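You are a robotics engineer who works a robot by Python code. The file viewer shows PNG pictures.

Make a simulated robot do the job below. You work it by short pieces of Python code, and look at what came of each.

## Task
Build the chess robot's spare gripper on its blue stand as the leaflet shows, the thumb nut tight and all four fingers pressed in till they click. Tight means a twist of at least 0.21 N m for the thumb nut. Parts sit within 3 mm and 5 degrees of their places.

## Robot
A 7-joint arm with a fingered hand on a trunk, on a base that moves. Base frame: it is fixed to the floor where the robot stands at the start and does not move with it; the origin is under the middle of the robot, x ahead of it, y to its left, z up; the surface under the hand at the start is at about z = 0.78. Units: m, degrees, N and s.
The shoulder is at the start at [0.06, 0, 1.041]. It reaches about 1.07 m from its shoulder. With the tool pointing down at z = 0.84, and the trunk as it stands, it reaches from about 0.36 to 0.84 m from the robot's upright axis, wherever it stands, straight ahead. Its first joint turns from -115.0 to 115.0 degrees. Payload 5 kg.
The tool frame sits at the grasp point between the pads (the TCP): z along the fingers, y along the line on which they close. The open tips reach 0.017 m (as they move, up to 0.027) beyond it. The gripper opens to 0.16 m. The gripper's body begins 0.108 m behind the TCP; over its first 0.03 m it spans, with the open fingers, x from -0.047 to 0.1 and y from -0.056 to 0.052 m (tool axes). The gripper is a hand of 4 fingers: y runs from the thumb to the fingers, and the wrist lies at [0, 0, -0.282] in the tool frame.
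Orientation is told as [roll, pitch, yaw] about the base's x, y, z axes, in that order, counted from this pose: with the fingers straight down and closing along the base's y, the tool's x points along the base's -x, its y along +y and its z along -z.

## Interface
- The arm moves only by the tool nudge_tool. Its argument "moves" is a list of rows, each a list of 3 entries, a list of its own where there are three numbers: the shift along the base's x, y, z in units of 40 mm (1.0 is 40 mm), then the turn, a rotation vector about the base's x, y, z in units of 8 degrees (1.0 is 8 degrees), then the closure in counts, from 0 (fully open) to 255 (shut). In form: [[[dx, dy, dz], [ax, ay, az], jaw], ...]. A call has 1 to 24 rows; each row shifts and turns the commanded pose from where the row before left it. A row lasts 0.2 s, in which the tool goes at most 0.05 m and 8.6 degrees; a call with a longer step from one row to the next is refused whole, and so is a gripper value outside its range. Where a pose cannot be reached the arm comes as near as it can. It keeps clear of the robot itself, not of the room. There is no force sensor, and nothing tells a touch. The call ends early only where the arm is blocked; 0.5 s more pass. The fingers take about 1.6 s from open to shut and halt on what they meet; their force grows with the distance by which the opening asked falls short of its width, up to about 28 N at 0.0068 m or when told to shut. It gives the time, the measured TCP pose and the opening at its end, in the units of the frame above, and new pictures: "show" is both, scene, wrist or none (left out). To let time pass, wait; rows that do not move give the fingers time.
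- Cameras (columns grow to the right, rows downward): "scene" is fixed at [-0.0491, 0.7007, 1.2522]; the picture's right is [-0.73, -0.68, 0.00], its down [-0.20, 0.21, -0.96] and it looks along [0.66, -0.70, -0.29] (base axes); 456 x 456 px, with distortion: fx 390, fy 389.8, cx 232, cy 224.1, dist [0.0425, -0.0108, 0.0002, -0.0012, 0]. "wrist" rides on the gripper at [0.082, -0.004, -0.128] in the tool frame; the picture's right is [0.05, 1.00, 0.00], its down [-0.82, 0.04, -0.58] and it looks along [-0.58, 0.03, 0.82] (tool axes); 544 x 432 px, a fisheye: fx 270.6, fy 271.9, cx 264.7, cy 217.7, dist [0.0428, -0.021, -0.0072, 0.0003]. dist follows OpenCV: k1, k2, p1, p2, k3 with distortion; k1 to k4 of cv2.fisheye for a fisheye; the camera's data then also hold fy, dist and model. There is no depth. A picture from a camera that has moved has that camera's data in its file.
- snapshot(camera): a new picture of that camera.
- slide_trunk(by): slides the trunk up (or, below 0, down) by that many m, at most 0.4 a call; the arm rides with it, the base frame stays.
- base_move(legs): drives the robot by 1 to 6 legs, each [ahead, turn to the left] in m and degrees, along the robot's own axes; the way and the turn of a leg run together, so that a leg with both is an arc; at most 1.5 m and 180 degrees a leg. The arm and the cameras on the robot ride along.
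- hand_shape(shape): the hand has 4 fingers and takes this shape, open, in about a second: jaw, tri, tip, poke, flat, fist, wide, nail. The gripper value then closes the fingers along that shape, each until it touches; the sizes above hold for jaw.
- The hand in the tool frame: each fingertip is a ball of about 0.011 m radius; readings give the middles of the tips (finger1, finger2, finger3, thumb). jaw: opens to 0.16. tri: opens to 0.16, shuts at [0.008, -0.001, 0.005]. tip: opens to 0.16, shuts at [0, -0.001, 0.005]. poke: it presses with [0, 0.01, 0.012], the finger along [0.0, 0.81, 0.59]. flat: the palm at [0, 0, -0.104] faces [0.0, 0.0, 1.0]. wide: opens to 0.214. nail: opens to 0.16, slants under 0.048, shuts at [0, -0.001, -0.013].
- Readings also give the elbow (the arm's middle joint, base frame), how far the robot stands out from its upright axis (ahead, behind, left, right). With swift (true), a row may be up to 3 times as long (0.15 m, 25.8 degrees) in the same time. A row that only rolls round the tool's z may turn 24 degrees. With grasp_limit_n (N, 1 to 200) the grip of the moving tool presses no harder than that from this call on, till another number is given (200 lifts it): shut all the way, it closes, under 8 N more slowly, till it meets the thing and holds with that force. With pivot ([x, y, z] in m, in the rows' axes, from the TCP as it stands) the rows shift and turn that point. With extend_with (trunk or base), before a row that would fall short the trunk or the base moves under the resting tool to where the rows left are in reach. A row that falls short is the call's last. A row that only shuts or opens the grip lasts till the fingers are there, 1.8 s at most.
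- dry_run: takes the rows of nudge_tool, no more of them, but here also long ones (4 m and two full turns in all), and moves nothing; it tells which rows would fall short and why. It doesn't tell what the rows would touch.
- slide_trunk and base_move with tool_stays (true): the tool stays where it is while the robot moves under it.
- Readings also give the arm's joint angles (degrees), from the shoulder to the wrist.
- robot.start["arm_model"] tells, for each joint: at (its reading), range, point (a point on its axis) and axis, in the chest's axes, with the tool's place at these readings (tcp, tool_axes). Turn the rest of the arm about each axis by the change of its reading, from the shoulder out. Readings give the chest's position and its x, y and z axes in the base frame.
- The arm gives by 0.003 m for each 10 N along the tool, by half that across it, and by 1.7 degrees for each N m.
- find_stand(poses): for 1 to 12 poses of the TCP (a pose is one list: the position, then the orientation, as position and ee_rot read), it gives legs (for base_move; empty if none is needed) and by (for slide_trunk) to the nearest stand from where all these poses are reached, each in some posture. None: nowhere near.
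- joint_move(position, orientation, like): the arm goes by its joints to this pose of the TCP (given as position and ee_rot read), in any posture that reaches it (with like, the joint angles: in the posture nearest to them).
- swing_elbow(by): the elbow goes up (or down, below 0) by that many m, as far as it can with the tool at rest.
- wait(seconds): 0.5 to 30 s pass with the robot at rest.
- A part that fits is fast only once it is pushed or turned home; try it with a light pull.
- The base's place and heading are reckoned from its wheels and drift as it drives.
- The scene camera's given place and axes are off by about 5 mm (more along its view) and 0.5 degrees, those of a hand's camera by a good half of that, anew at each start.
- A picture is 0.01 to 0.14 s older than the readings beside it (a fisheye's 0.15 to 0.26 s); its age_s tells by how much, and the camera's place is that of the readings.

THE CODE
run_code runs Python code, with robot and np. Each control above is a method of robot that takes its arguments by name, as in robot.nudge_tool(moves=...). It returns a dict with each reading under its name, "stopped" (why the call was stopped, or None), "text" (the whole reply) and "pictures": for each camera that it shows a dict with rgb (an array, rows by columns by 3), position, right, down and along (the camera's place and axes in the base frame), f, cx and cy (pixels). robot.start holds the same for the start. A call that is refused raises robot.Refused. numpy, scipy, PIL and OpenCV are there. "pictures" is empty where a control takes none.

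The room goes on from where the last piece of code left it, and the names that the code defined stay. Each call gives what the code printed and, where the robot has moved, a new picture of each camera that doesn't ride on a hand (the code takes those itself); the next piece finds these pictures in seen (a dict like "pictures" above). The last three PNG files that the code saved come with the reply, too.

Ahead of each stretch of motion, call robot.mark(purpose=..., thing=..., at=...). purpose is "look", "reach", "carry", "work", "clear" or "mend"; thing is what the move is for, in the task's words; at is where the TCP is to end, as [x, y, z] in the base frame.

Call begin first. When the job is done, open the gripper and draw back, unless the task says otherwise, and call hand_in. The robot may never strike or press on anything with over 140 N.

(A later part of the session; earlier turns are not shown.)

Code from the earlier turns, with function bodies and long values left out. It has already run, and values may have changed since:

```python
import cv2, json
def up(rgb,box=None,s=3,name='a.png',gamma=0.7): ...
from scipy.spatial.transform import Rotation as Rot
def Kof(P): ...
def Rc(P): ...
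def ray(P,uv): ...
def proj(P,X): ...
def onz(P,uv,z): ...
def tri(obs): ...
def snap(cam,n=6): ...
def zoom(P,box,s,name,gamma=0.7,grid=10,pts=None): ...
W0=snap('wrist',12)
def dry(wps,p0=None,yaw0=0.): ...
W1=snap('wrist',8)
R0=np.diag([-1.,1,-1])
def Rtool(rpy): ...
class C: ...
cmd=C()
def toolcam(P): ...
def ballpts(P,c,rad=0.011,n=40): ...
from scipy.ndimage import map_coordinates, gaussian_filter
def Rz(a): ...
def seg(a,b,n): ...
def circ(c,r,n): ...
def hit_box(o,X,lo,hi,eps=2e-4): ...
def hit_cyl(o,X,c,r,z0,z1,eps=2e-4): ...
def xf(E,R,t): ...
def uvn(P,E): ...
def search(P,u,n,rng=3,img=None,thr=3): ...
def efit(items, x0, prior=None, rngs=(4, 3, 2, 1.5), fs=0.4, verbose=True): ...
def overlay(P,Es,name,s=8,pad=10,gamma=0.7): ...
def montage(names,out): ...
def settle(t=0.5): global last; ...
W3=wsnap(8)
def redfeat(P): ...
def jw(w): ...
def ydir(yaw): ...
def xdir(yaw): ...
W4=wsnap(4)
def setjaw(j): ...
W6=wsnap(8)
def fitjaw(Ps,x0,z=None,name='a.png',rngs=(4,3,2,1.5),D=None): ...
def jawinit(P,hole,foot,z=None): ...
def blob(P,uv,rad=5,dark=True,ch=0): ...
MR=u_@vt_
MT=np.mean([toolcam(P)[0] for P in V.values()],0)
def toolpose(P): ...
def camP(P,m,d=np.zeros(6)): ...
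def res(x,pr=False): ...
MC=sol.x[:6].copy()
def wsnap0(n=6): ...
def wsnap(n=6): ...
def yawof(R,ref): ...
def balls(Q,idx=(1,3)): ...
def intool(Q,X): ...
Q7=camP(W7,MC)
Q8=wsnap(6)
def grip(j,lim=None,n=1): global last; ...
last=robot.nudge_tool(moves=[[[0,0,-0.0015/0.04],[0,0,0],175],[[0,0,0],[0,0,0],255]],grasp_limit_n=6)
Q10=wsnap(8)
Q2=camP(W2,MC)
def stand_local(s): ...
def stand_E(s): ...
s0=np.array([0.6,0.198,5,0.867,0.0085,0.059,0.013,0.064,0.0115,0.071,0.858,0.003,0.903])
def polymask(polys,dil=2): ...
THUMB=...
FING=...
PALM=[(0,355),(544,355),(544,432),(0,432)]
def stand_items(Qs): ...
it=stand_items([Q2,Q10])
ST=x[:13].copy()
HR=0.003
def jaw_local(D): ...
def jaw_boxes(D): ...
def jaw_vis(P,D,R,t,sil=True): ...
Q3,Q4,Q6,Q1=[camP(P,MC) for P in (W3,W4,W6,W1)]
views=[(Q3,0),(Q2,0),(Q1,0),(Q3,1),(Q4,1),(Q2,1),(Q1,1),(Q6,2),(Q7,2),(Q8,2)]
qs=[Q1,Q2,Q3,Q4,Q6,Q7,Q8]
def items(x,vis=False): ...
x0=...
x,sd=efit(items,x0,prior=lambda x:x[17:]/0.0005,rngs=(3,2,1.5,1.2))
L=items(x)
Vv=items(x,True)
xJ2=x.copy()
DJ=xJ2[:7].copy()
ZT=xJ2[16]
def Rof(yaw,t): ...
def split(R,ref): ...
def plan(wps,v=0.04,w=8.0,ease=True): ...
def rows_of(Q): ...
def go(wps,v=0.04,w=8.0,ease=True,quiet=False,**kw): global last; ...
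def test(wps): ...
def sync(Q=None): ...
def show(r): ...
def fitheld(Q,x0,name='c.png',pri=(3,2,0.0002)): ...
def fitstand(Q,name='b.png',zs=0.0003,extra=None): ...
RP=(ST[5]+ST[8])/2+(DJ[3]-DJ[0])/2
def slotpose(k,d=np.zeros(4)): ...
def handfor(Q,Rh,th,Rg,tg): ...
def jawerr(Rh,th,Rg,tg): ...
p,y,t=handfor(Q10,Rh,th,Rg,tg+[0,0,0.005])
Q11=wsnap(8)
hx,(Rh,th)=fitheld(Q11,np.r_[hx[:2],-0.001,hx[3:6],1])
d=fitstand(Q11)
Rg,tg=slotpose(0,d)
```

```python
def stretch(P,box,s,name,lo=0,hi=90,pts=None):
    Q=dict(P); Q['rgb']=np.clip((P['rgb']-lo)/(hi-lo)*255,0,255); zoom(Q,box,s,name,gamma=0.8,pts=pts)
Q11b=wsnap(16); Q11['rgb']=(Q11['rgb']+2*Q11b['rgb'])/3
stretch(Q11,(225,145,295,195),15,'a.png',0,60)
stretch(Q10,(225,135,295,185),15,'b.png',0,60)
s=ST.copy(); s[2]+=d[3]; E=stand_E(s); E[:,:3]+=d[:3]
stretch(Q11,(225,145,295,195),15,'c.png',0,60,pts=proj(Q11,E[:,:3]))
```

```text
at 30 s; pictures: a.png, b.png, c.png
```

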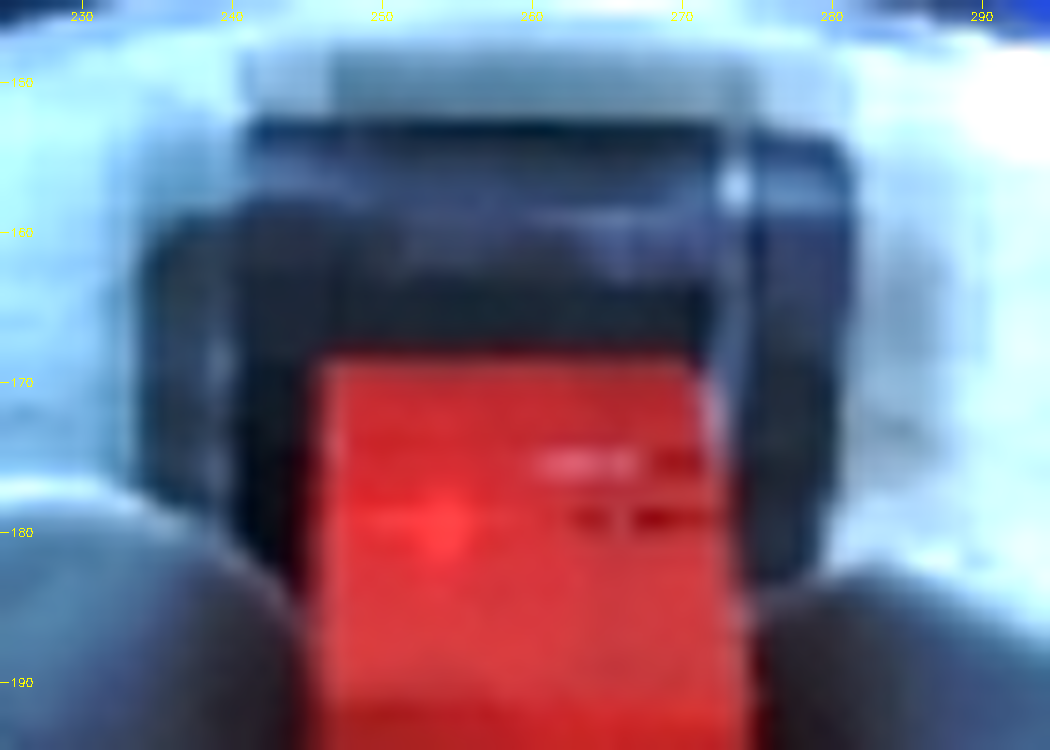

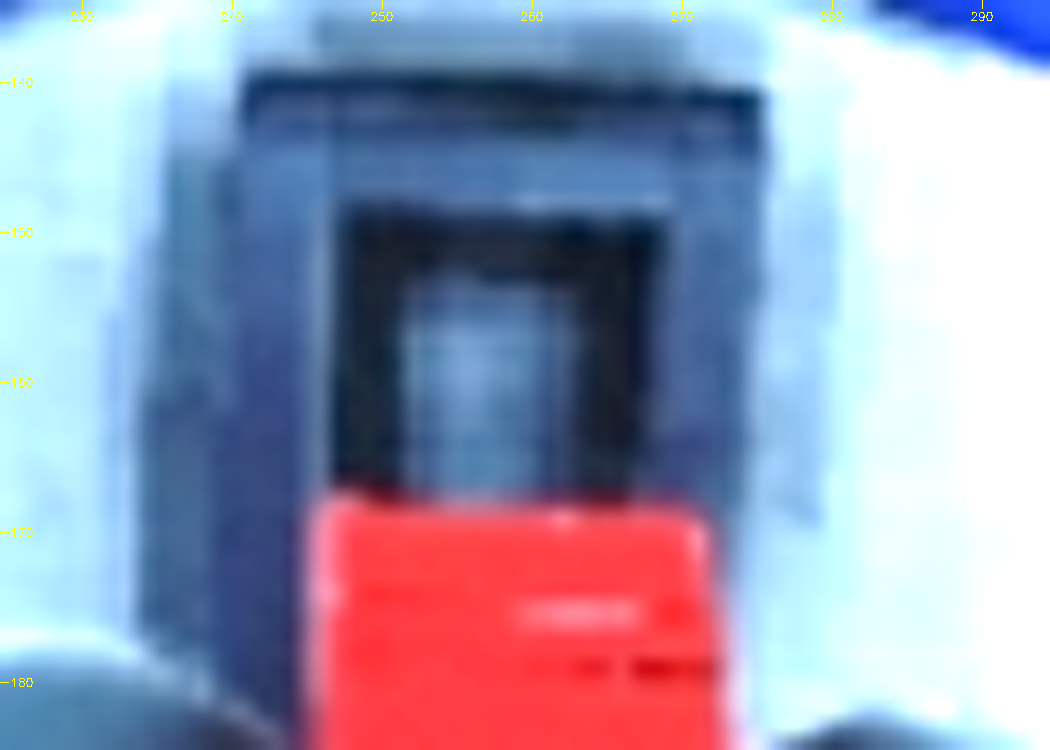

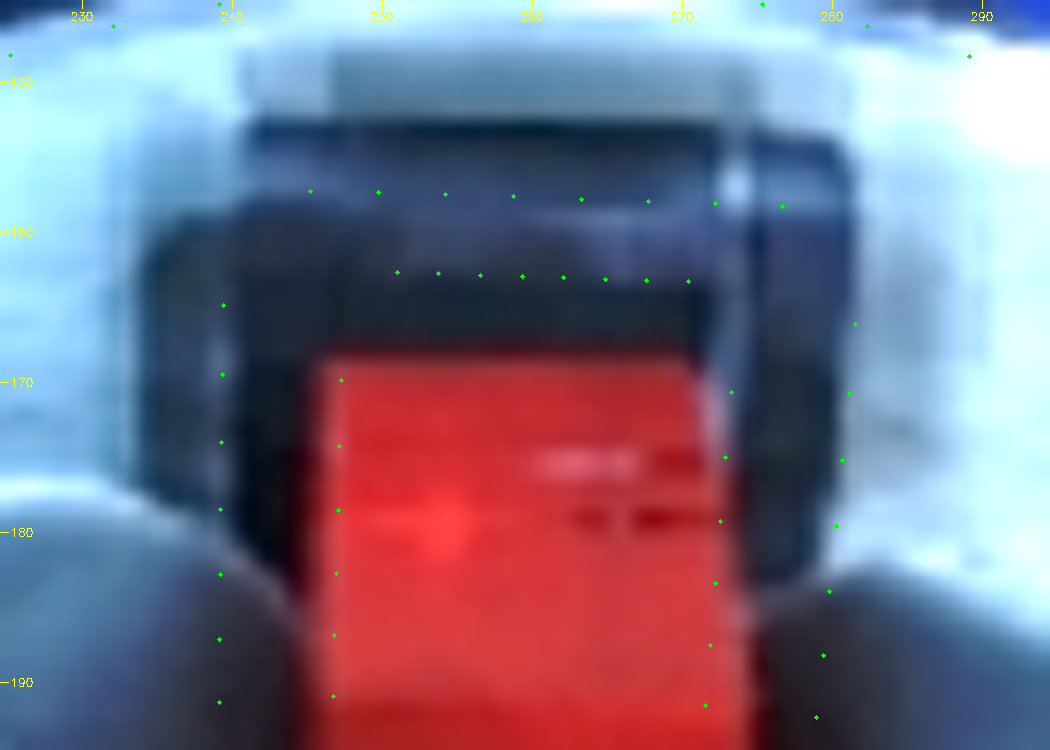

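```python
def look_held(zt,flip,k,mask,names=('c.png','b.png')):
    global hx,Rh,th,d,Rg,tg,Qc
    Qc=wsnap(8); Qc['mask']=mask
    hx,(Rh,th)=fitheld(Qc,np.r_[hx[:2],zt,hx[3:6],flip],name=names[0]); d=fitstand(Qc,name=names[1]); Rg,tg=slotpose(k,d); jawerr(Rh,th,Rg,tg)
def correct(Q,dz,**kw):
    sync(Q); p,y,t=handfor(Q,Rh,th,Rg,tg+[0,0,dz]); return go([(p,y,None,t)],**kw)
correct(Q11,0.0015,v=0.003)
look_held(-0.001,1,0,Q10['mask'])
```

```text
sync [0.7 1.1 0.7] -0.25 [0.11 0.16]
t 31.3 pos [0.6468, 0.2002, 0.8943] rot [2.6, -1.1, -174.1] w 0.0103 stop None | cmd [0.647  0.2023 0.8942] -174.4 [-2.7  1. ] 255
  q [-16.2, 17.4, 12.2, 113.4, -23.5, 60.8, 100.2] tips [[0.0302, 0.0951, 0.0051], [-0.0001, 0.0153, 0.007], [-0.0299, 0.0955, 0.0054], [0.0, -0.0192, 0.005]] trunk 1.0406
n [107] med [0.23]
held [ 0.0008  0.0003 -0.001   2.5495  1.2791  0.9463]
n [127] med [0.29]
stand shift [-0.0005 -0.002  -0.0001  0.2321]
jaw in slot frame: post [1.   0.95 1.26] toe [1.01 1.17 1.16] rot [-0.09 -0.16 -0.35]
at 31 s; pictures: scene, c.png, b.png
```

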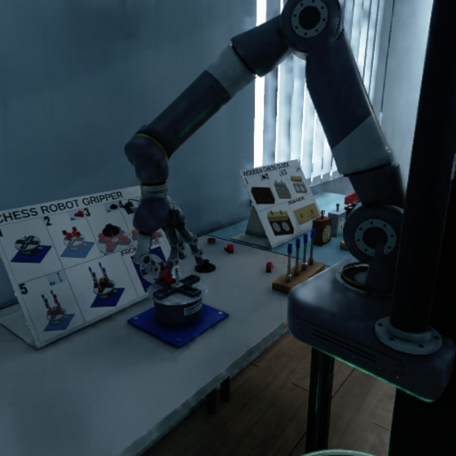

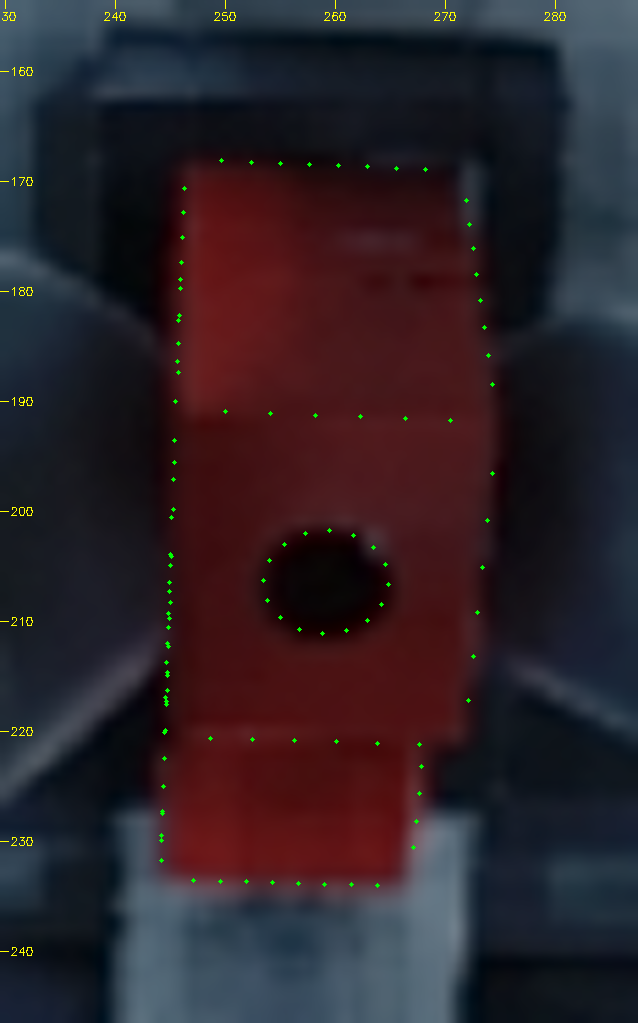

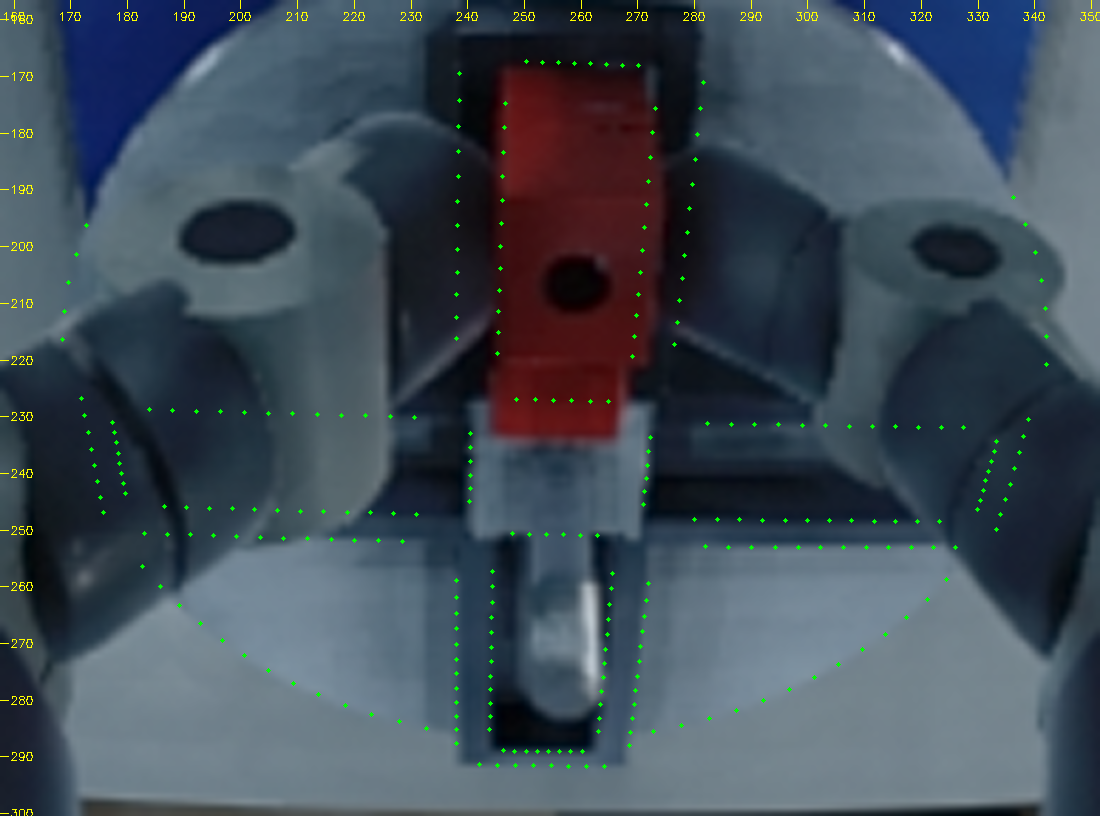

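```python
print(Qc['raw']['tcp'],Qc['raw']['position']-Rc(Qc['raw'])@MR.T@MT)
correct(Qc,0.0005,v=0.003)
look_held(-0.001,1,0,Q10['mask'])
print(Qc['raw']['tcp'],Qc['raw']['position']-Rc(Qc['raw'])@MR.T@MT)
```

```text
[0.6468 0.2002 0.8943] [0.6469 0.2028 0.8946]
sync [-0.2 -0.8  0.2] 0.26 [ 0.02 -0.09]
t 31.7 pos [0.6463, 0.1998, 0.8941] rot [2.6, -1.1, -174.2] w 0.0103 stop None | cmd [0.646  0.2004 0.8937] -173.8 [-2.7  1. ] 255
  q [-16.2, 17.3, 12.2, 113.5, -23.5, 60.7, 100.2] tips [[0.0302, 0.0951, 0.0051], [-0.0001, 0.0153, 0.007], [-0.0299, 0.0955, 0.0054], [0.0, -0.0192, 0.005]] trunk 1.0406
n [105] med [0.26]
held [ 0.0008  0.0003 -0.001   2.4966  1.1336  0.9313]
n [125] med [0.23]
stand shift [-0.0014 -0.0019  0.      0.0655]
jaw in slot frame: post [1.39 0.5  0.92] toe [1.39 0.62 0.91] rot [-0.14 -0.01 -0.21]
[0.6463 0.1998 0.8941] [0.6465 0.2024 0.8944]
at 32 s; pictures: scene, c.png, b.png
```

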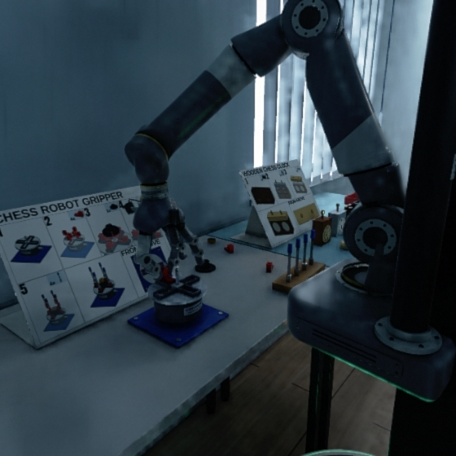

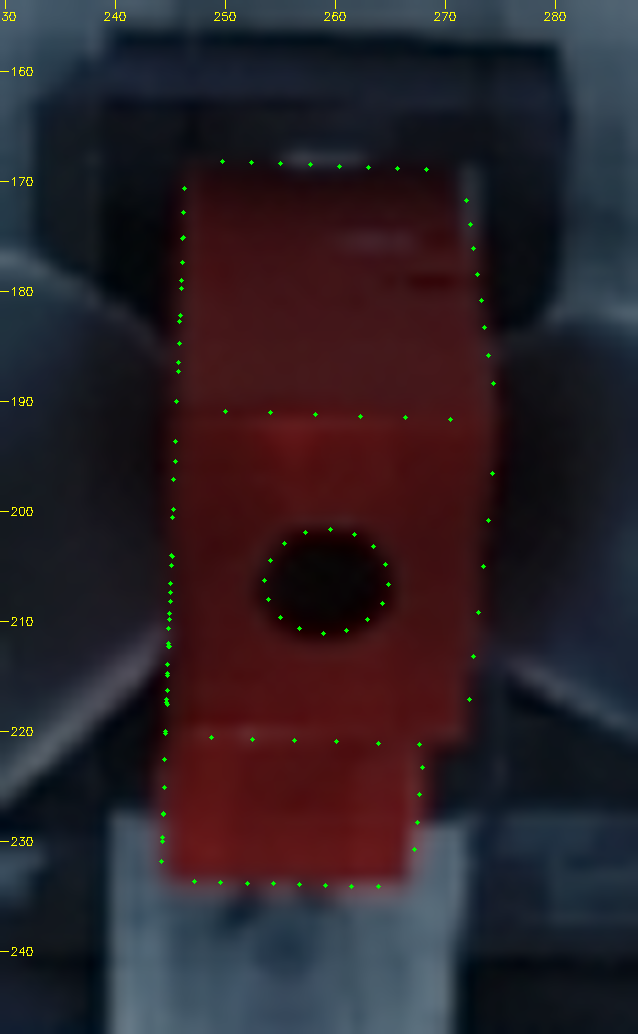

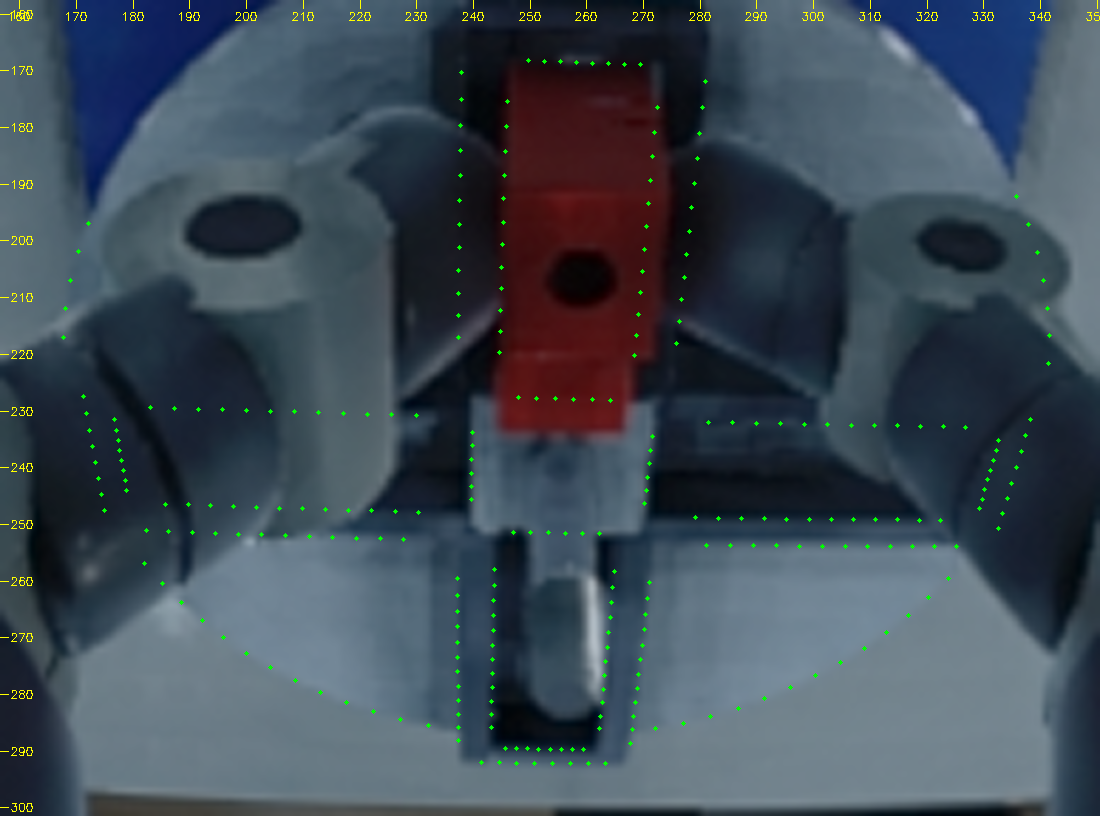

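```python
sync(Qc); p,y,t=handfor(Qc,Rh,th,Rg,tg+[0,0,0.0008])
go([(p,y,None,t)],v=0.003,quiet=True)
look_held(-0.001,1,0,Q10['mask'],(None,None))
```

```text
sync [0.4 0.7 0.6] -0.39 [-0.07 -0.14]
n [101] med [0.23]
held [ 0.0008  0.0003 -0.001   2.6731  1.3037  1.0427]
n [97] med [0.46]
stand shift [-0.0029  0.0014  0.     -0.0615]
jaw in slot frame: post [ 0.79 -3.79  1.03] toe [ 0.79 -3.98  0.97] rot [-0.05 -0.1   0.3 ]
at 32 s; pictures: scene
```

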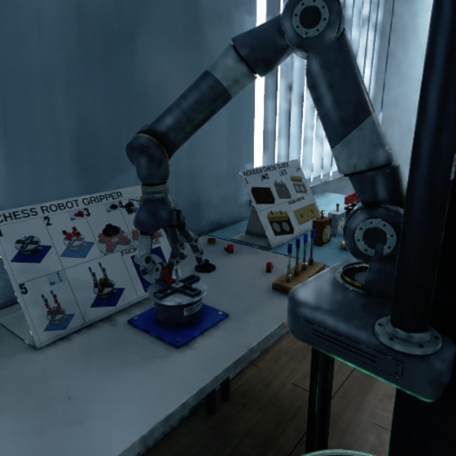

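```python
def gradimgs(Q,sig=0.8):
    g=gaussian_filter(Q['rgb'],(sig,sig,0)); return np.gradient(g,axis=1),np.gradient(g,axis=0)
def escore(Q,G,E,v,cap=8):
    u,n=uvn(Q,E[v]); ok=(u[:,0]>1)&(u[:,0]<542)&(u[:,1]>1)&(u[:,1]<430)
    if 'mask' in Q:
        ui=np.clip(np.round(u).astype(int),0,[543,431]); ok&=~Q['mask'][ui[:,1],ui[:,0]]
    u,n=u[ok],n[ok]
    s=np.stack([map_coordinates(G[0][...,c],[u[:,1],u[:,0]],order=1)*n[:,0]+map_coordinates(G[1][...,c],[u[:,1],u[:,0]],order=1)*n[:,1] for c in range(3)],1)
    return np.minimum(np.linalg.norm(s,axis=1),cap*1.7).mean() if len(u) else 0
def fitstand(Q,name='b.png',zs=0.0003):
    it=stand_items([Q])
    def items(d,vis=False):
        s=ST.copy(); s[2]+=d[3]; return it(np.r_[s,d[:3]],vis)
    G=gradimgs(Q); E0=items(np.zeros(4))[0][1]; v=items(np.zeros(4),True)[0]; g=np.arange(-0.005,0.00501,0.0005)
    sc=np.array([[escore(Q,G,E0+[a,b,0,0,0,0],v) for b in g] for a in g]); i,j=np.unravel_index(sc.argmax(),sc.shape)
    d,sd=efit(items,np.r_[g[i],g[j],0,0],prior=lambda d:np.r_[d[:2]/0.003,d[2]/zs,d[3]/0.3],rngs=(1.5,1.5,1.2))
    if name: overlay(Q,[items(d)[0][1][items(d,True)[0]]],name)
    print('stand shift',d,'grid',g[i].round(4),g[j].round(4)); return d
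d=fitstand(Qc); Rg,tg=slotpose(0,d); jawerr(Rh,th,Rg,tg); show(last)
print(Qc['raw']['tcp'],Qc['raw']['position']-Rc(Qc['raw'])@MR.T@MT)
```

```text
n [131] med [0.21]
stand shift [-0.0024 -0.003   0.0003  0.3033] grid -0.0025 -0.003
jaw in slot frame: post [0.68 0.34 0.76] toe [0.68 0.37 0.7 ] rot [-0.05 -0.1  -0.06]
t 32.2 pos [0.6447, 0.1997, 0.8941] rot [2.7, -1.3, -173.8] w 0.0102 stop None | cmd [0.6451 0.2004 0.8942] -174.0 [-2.6  0.9] 255
  q [-16.0, 17.1, 12.3, 113.8, -23.4, 60.5, 99.7] tips [[0.0302, 0.0951, 0.0051], [-0.0001, 0.0153, 0.007], [-0.0299, 0.0955, 0.0054], [0.0, -0.0192, 0.005]] trunk 1.0406
[0.6447 0.1997 0.8941] [0.6447 0.2001 0.8947]
at 32 s; pictures: b.png
```

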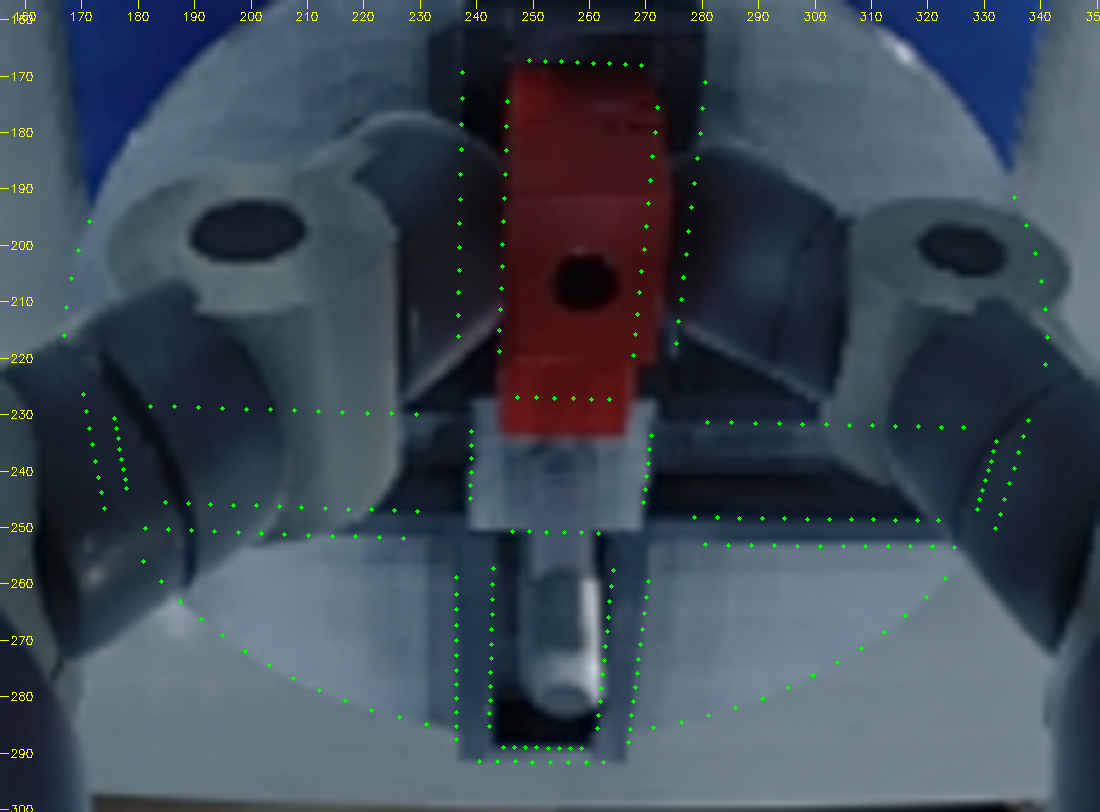

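```python
sync(Qc); p,y,t=handfor(Qc,Rh,th,Rg,tg+[0,0,-0.0035]); p[:2]=0.5*(p[:2]+cmd.p[:2])
go([(p,None,None)],v=0.002,ease=False)
look_held(-0.001,1,0,Q10['mask'])
```

```text
sync [-0.4 -0.5  0.2] 0.29 [-0.24  0.04]
t 33.0 pos [0.6466, 0.1992, 0.8878] rot [2.6, -1.2, -173.6] w 0.0102 stop None | cmd [0.6444 0.1997 0.8901] -173.7 [-2.8  0.9] 255
  q [-16.0, 17.5, 12.2, 114.0, -23.3, 59.8, 99.9] tips [[0.0302, 0.0951, 0.0051], [-0.0001, 0.0153, 0.007], [-0.0299, 0.0955, 0.0054], [0.0, -0.0192, 0.005]] trunk 1.0406
n [94] med [0.19]
held [ 0.0008  0.0004 -0.001   2.7503  1.5718  0.5217]
n [136] med [0.32]
stand shift [ 0.0014 -0.0014 -0.0008 -0.3543] grid 0.0015 -0.001
jaw in slot frame: post [-1.74 -0.7  -3.91] toe [-1.73 -1.42 -4.13] rot [ 0.09 -0.36  1.17]
at 33 s; pictures: scene, c.png, b.png
```

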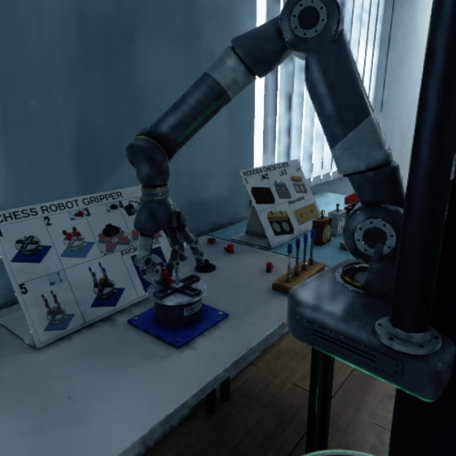

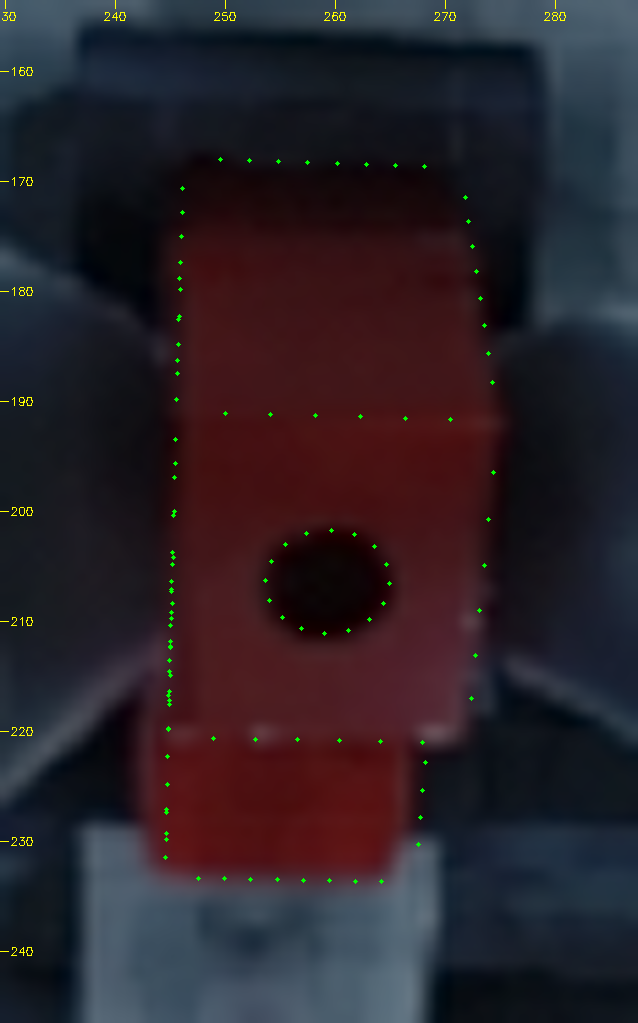

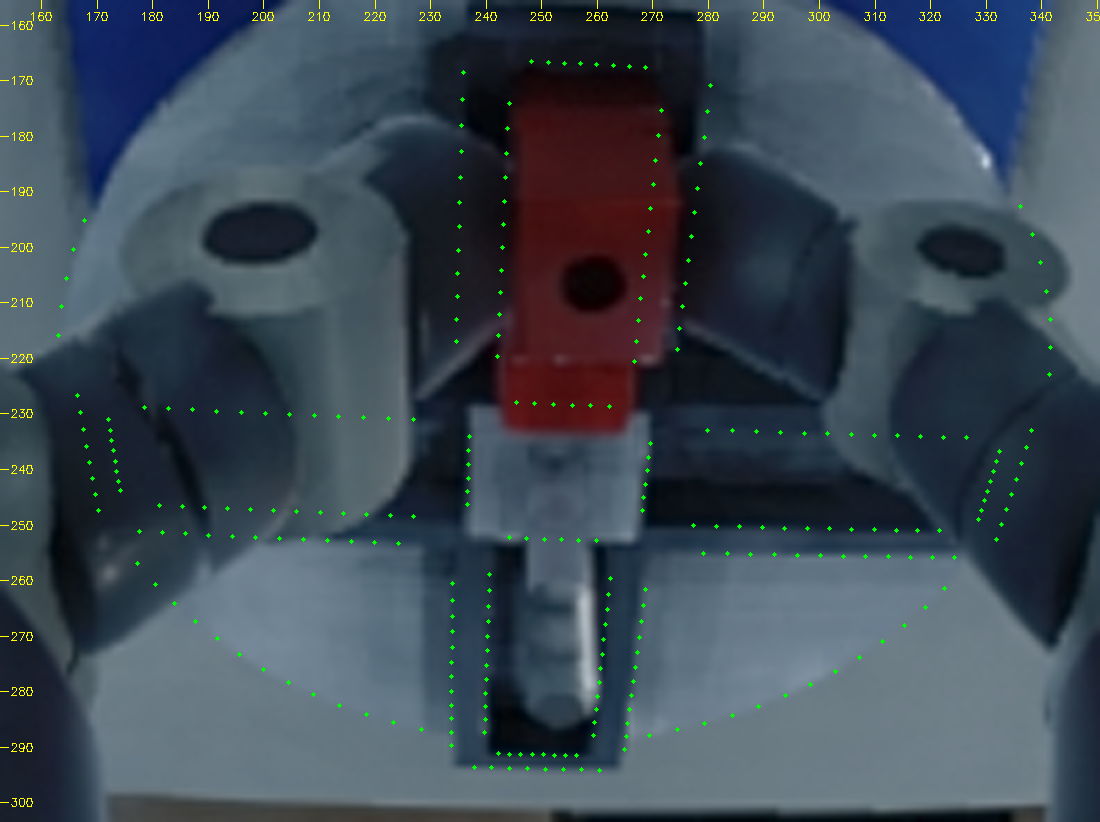

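```python
go([(cmd.p+Rg@np.array([0.001,0.0004,-0.006]),cmd.yaw-0.7,None)],v=0.003,ease=False)
look_held(-0.001,1,0,Q10['mask'])
```

```text
t 33.7 pos [0.6452, 0.199, 0.8856] rot [2.6, -1.1, -174.2] w 0.0104 stop None | cmd [0.6454 0.2002 0.8841] -174.4 [-2.8  0.9] 255
  q [-16.2, 17.9, 12.0, 114.1, -23.3, 59.2, 100.8] tips [[0.0302, 0.0951, 0.0051], [0.0, 0.0152, 0.006], [-0.0299, 0.0955, 0.0054], [0.0, -0.0192, 0.005]] trunk 1.0407
n [73] med [0.27]
held [ 0.0008  0.0002 -0.0011  3.3182  1.3457  1.5692]
n [133] med [0.23]
stand shift [ 0.0002 -0.0013 -0.0005 -0.053 ] grid 0.0005 -0.0015
jaw in slot frame: post [-0.93 -0.39 -7.58] toe [-0.93  0.07 -7.78] rot [ 0.65 -0.33 -0.74]
at 34 s; pictures: scene, c.png, b.png
```

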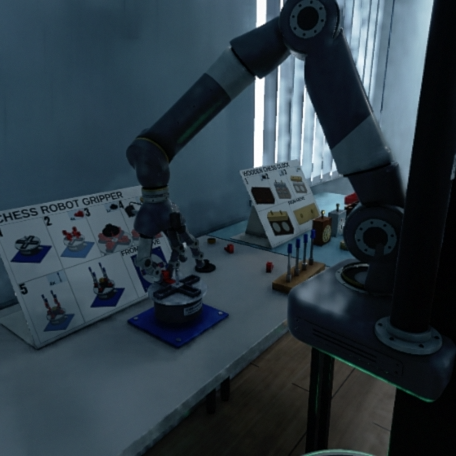

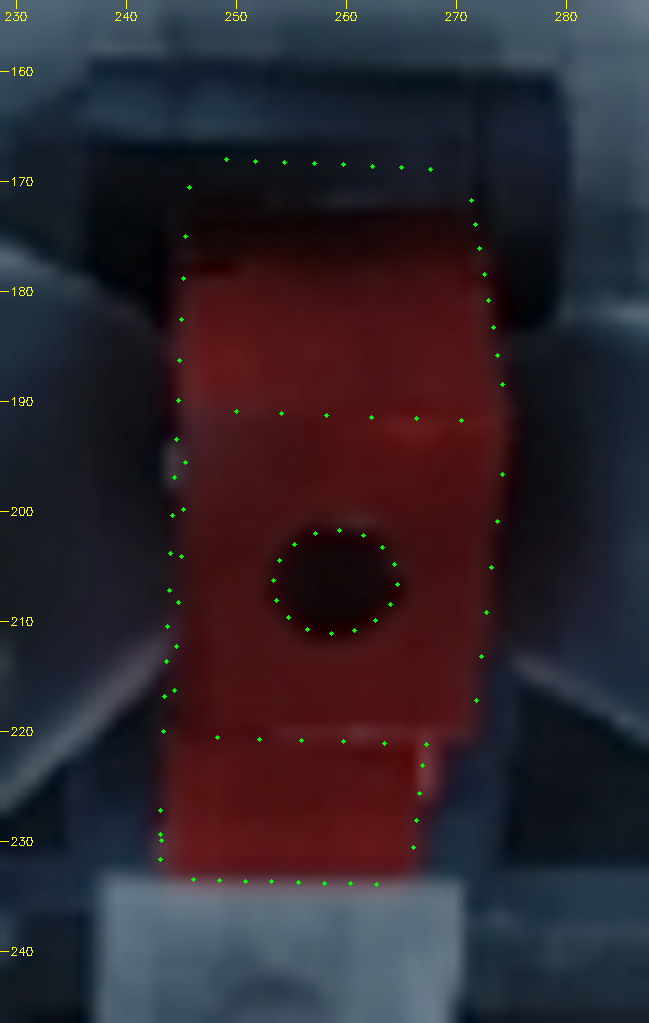

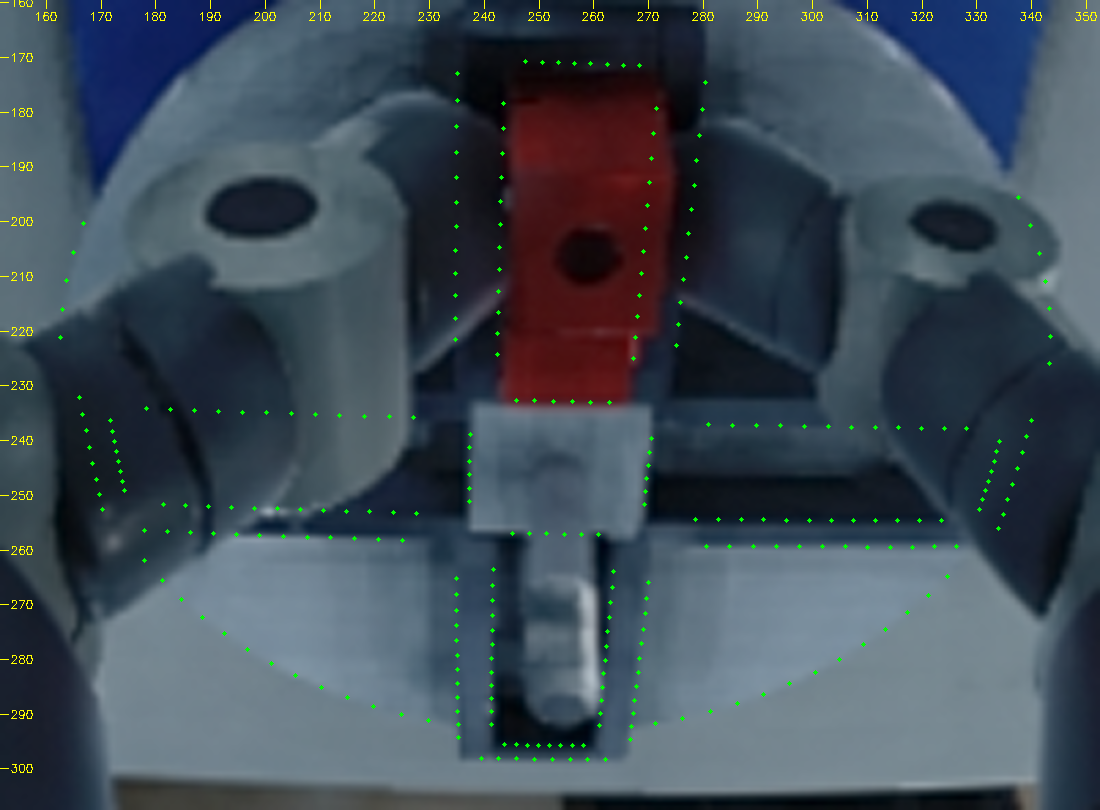

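```python
robot.mark(purpose='clear',thing='red jaw 1',at=[0.645,0.20,0.93])
grip(jw(0.04))
Qr=wsnap(3); zoom(Qr,(150,130,370,310),5,'a.png')
def ontoolx(Q,uv,x):
    o=intool(Q,Q['position']); dd=ray(Q,uv)@Q['tR']; return o+dd*((x-o[0])/dd[:,0])[:,None]
print(ontoolx(Q6,[(72,255),(100,240),(146,205),(168,198),(358,205),(405,255),(428,255)],0.013))
print(ontoolx(Qc,[(97,240),(125,232)],0.013))
Q0=camP({**W0,'tcp':np.array(robot.start['position']),'rot':np.array(robot.start['ee_rot'])},MC)
for a,b in [((336.5,64),(15,93)),((390,66.3),(43,76.5)),((437,70.5),(78,60)),((476,76),(122.5,43))]:
    print(tri([(Q1,a),(Q2,b)]))
```

```text
t 35.2 pos [0.6455, 0.1999, 0.8818] rot [2.7, -1.2, -174.7] w 0.0423 stop None | cmd [0.6454 0.2002 0.8841] -174.4 [-2.8  0.9] 191
  q [-16.3, 18.2, 11.9, 114.2, -23.2, 58.9, 101.4] tips [[0.0307, 0.1182, -0.0081], [0.0003, 0.0307, 0.0058], [-0.0311, 0.123, -0.0131], [-0.0001, -0.0345, 0.0033]] trunk 1.0406
[[ 0.013  -0.0757 -0.061 ]
 [ 0.013  -0.0668 -0.0504]
 [ 0.013  -0.0551 -0.0226]
 [ 0.013  -0.0457 -0.0156]
 [ 0.013   0.0508 -0.0141]
 [ 0.013   0.0618 -0.0516]
 [ 0.013   0.074  -0.0517]]
[[ 0.013  -0.0683 -0.0506]
 [ 0.013  -0.0571 -0.044 ]]
(array([ 0.5289, -0.263 ,  0.9044]), [array([-0. ,  0.1]), array([-0. , -0.1])])
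(array([ 0.5217, -0.2141,  0.9039]), [array([ 0.1, -0.7]), array([0.1, 0.6])])
(array([ 0.5144, -0.1652,  0.9053]), [array([ 0.1, -0.3]), array([0. , 0.3])])
(array([ 0.5067, -0.1164,  0.9069]), [array([-0.1,  0.3]), array([-0. , -0.3])])
at 35 s; pictures: scene, a.png
```

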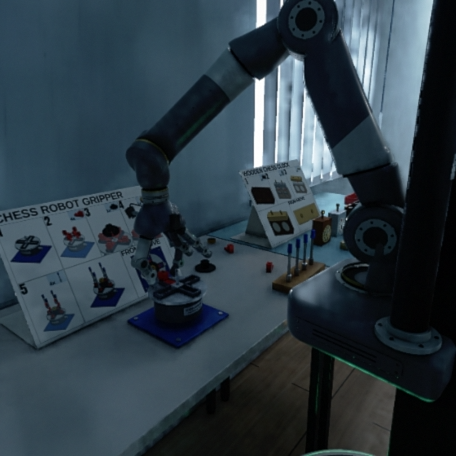

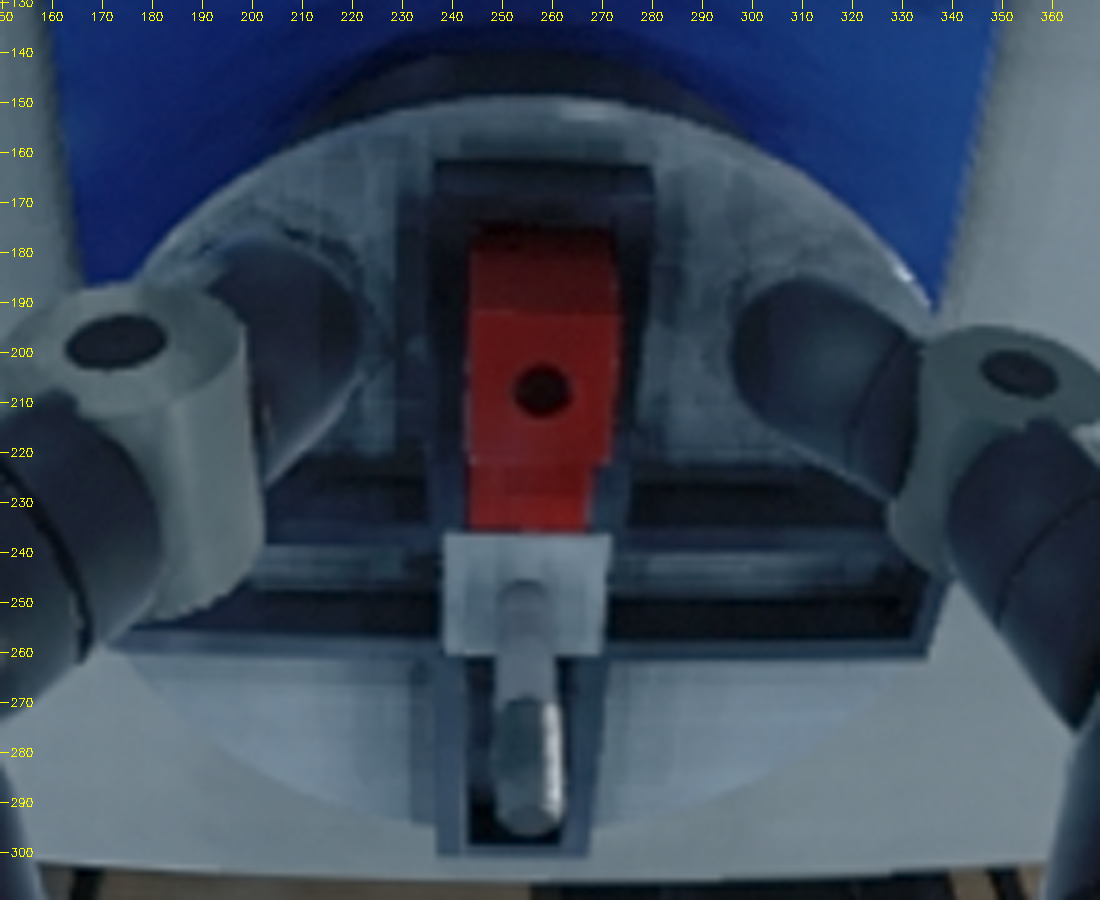

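```python
sync(Qr)
J2=np.array([0.6179,-0.1713,117.8])
p=cmd.p.copy(); tgt=np.r_[J2[:2],0.8035]+0.001*ydir(-62.2)
robot.mark(purpose='reach',thing='red jaw 2',at=[float(a) for a in tgt])
go([(p+[0,0,0.03],None,None),([0.648,0.16,0.945],-163,None,[0,0]),([0.625,-0.12,0.935],-75,None),(tgt+[0.002,0,0.09],-62.2,None),(tgt+[0,0,0.042],-62.2,None)],v=0.04,w=8.3)
tp=np.array(last['fingertips']); settle(); print('tips moved',np.abs(np.array(last['fingertips'])-tp).max(1))
Qa=wsnap(6); zoom(Qa,(0,0,544,432),2,'b.png',grid=20,pts=balls(Qa))
j2=fitjaw([Qa],J2,rngs=(5,4,3,2,1.5)); print(intool(Qa,[*j2[:2],ZT+DJ[2]]))
```

```text
sync [ 0.  -0.4 -1.9] -0.3 [-0.    0.01]
t 39.2 pos [0.6172, -0.1697, 0.8465] rot [-0.2, -0.2, -61.7] w 0.042 stop None | cmd [ 0.6188 -0.1708  0.8455] -62.2 [0. 0.] 191
  q [23.1, 16.0, -0.3, 123.9, -12.4, 46.8, -63.6] tips [[0.0298, 0.1253, -0.015], [-0.0001, 0.0296, 0.0057], [-0.0311, 0.123, -0.0131], [0.0003, -0.0331, 0.0041]] trunk 1.0406
t 39.7 pos [0.6174, -0.1697, 0.846] rot [-0.2, -0.1, -61.9] w 0.042 stop None | cmd [ 0.6188 -0.1708  0.8455] -62.2 [0. 0.] 191
  q [23.0, 16.0, -0.3, 124.0, -12.3, 46.6, -63.5] tips [[0.0298, 0.1253, -0.015], [-0.0001, 0.0296, 0.0057], [-0.0311, 0.123, -0.0131], [0.0003, -0.0331, 0.0041]] trunk 1.0406
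tips moved [0. 0. 0. 0.]
n [84] med [0.13]
jaw [  0.6186  -0.1709 117.7294   0.7772]
[-0.0016  0.0001  0.0411]
at 40 s; pictures: scene, b.png, t0.png, a.png
```

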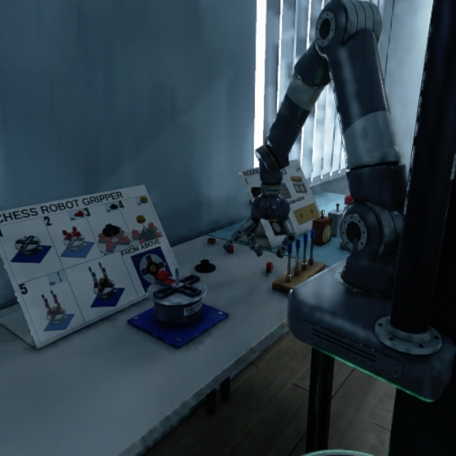

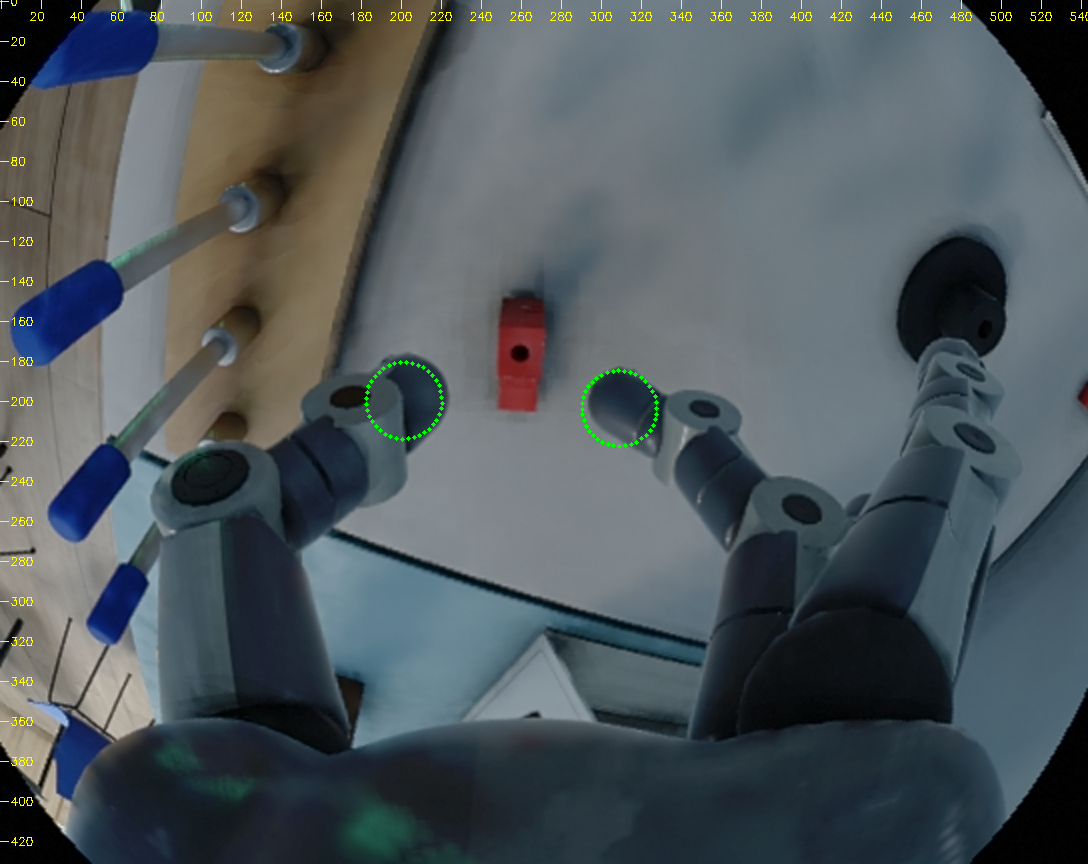

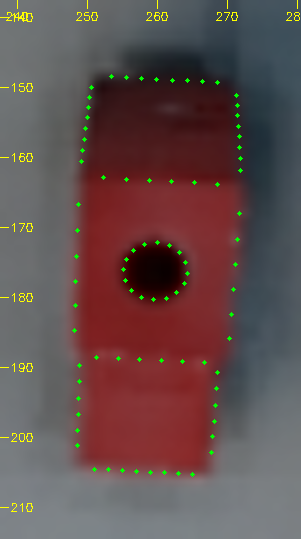

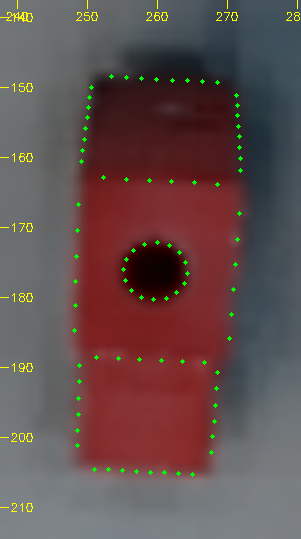

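```python
sync(Qa); tgt=np.r_[j2[:2],0.8040]; yw=j2[2]-180
go([(tgt+[0,0,0.025],yw,None,[0,0]),(tgt,yw,None)],v=0.012,w=4)
Qb=wsnap(5); j2b=fitjaw([Qb],j2[:3],name='a.png'); e=intool(Qb,[*j2b[:2],ZT+DJ[2]]); print(e)
if abs(e[1])<0.0012 and abs(e[0])<0.003:
    grip(255,6); Qh=wsnap(6); zoom(Qh,(170,130,350,270),5,'b.png',pts=balls(Qh))
    zt=float(e[2]); hx,(Rh,th)=fitheld(Qh,np.r_[e,0,0,0,1])
```

```text
sync [-1.   1.4  0.3] 0.31 [-0.08  0.06]
t 41.0 pos [0.6191, -0.1729, 0.8052] rot [-0.1, 0.0, -62.5] w 0.042 stop None | cmd [ 0.6186 -0.1709  0.804 ] -62.3 [0. 0.] 191
  q [23.2, 21.0, -0.3, 124.6, -10.4, 40.1, -61.5] tips [[0.0298, 0.1253, -0.015], [-0.0001, 0.0296, 0.0057], [-0.0311, 0.123, -0.0131], [0.0003, -0.0331, 0.0041]] trunk 1.0406
n [81] med [0.21]
jaw [  0.6178  -0.17   117.1645   0.777 ]
[0.0025 0.0004 0.0003]
t 43.1 pos [0.6191, -0.1729, 0.8053] rot [-0.2, -0.1, -62.4] w 0.0129 stop None | cmd [ 0.6186 -0.1709  0.804 ] -62.3 [0. 0.] 255
  q [23.2, 20.9, -0.3, 124.7, -10.4, 40.0, -61.5] tips [[0.0301, 0.1161, -0.0076], [0.0009, 0.0141, 0.006], [-0.03, 0.1075, -0.0002], [0.0003, -0.0208, 0.0039]] trunk 1.0406
n [53] med [0.26]
held [0.0006 0.0025 0.0004 6.0293 0.1422 3.5307]
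at 43 s; pictures: scene, a.png, b.png, c.png
```

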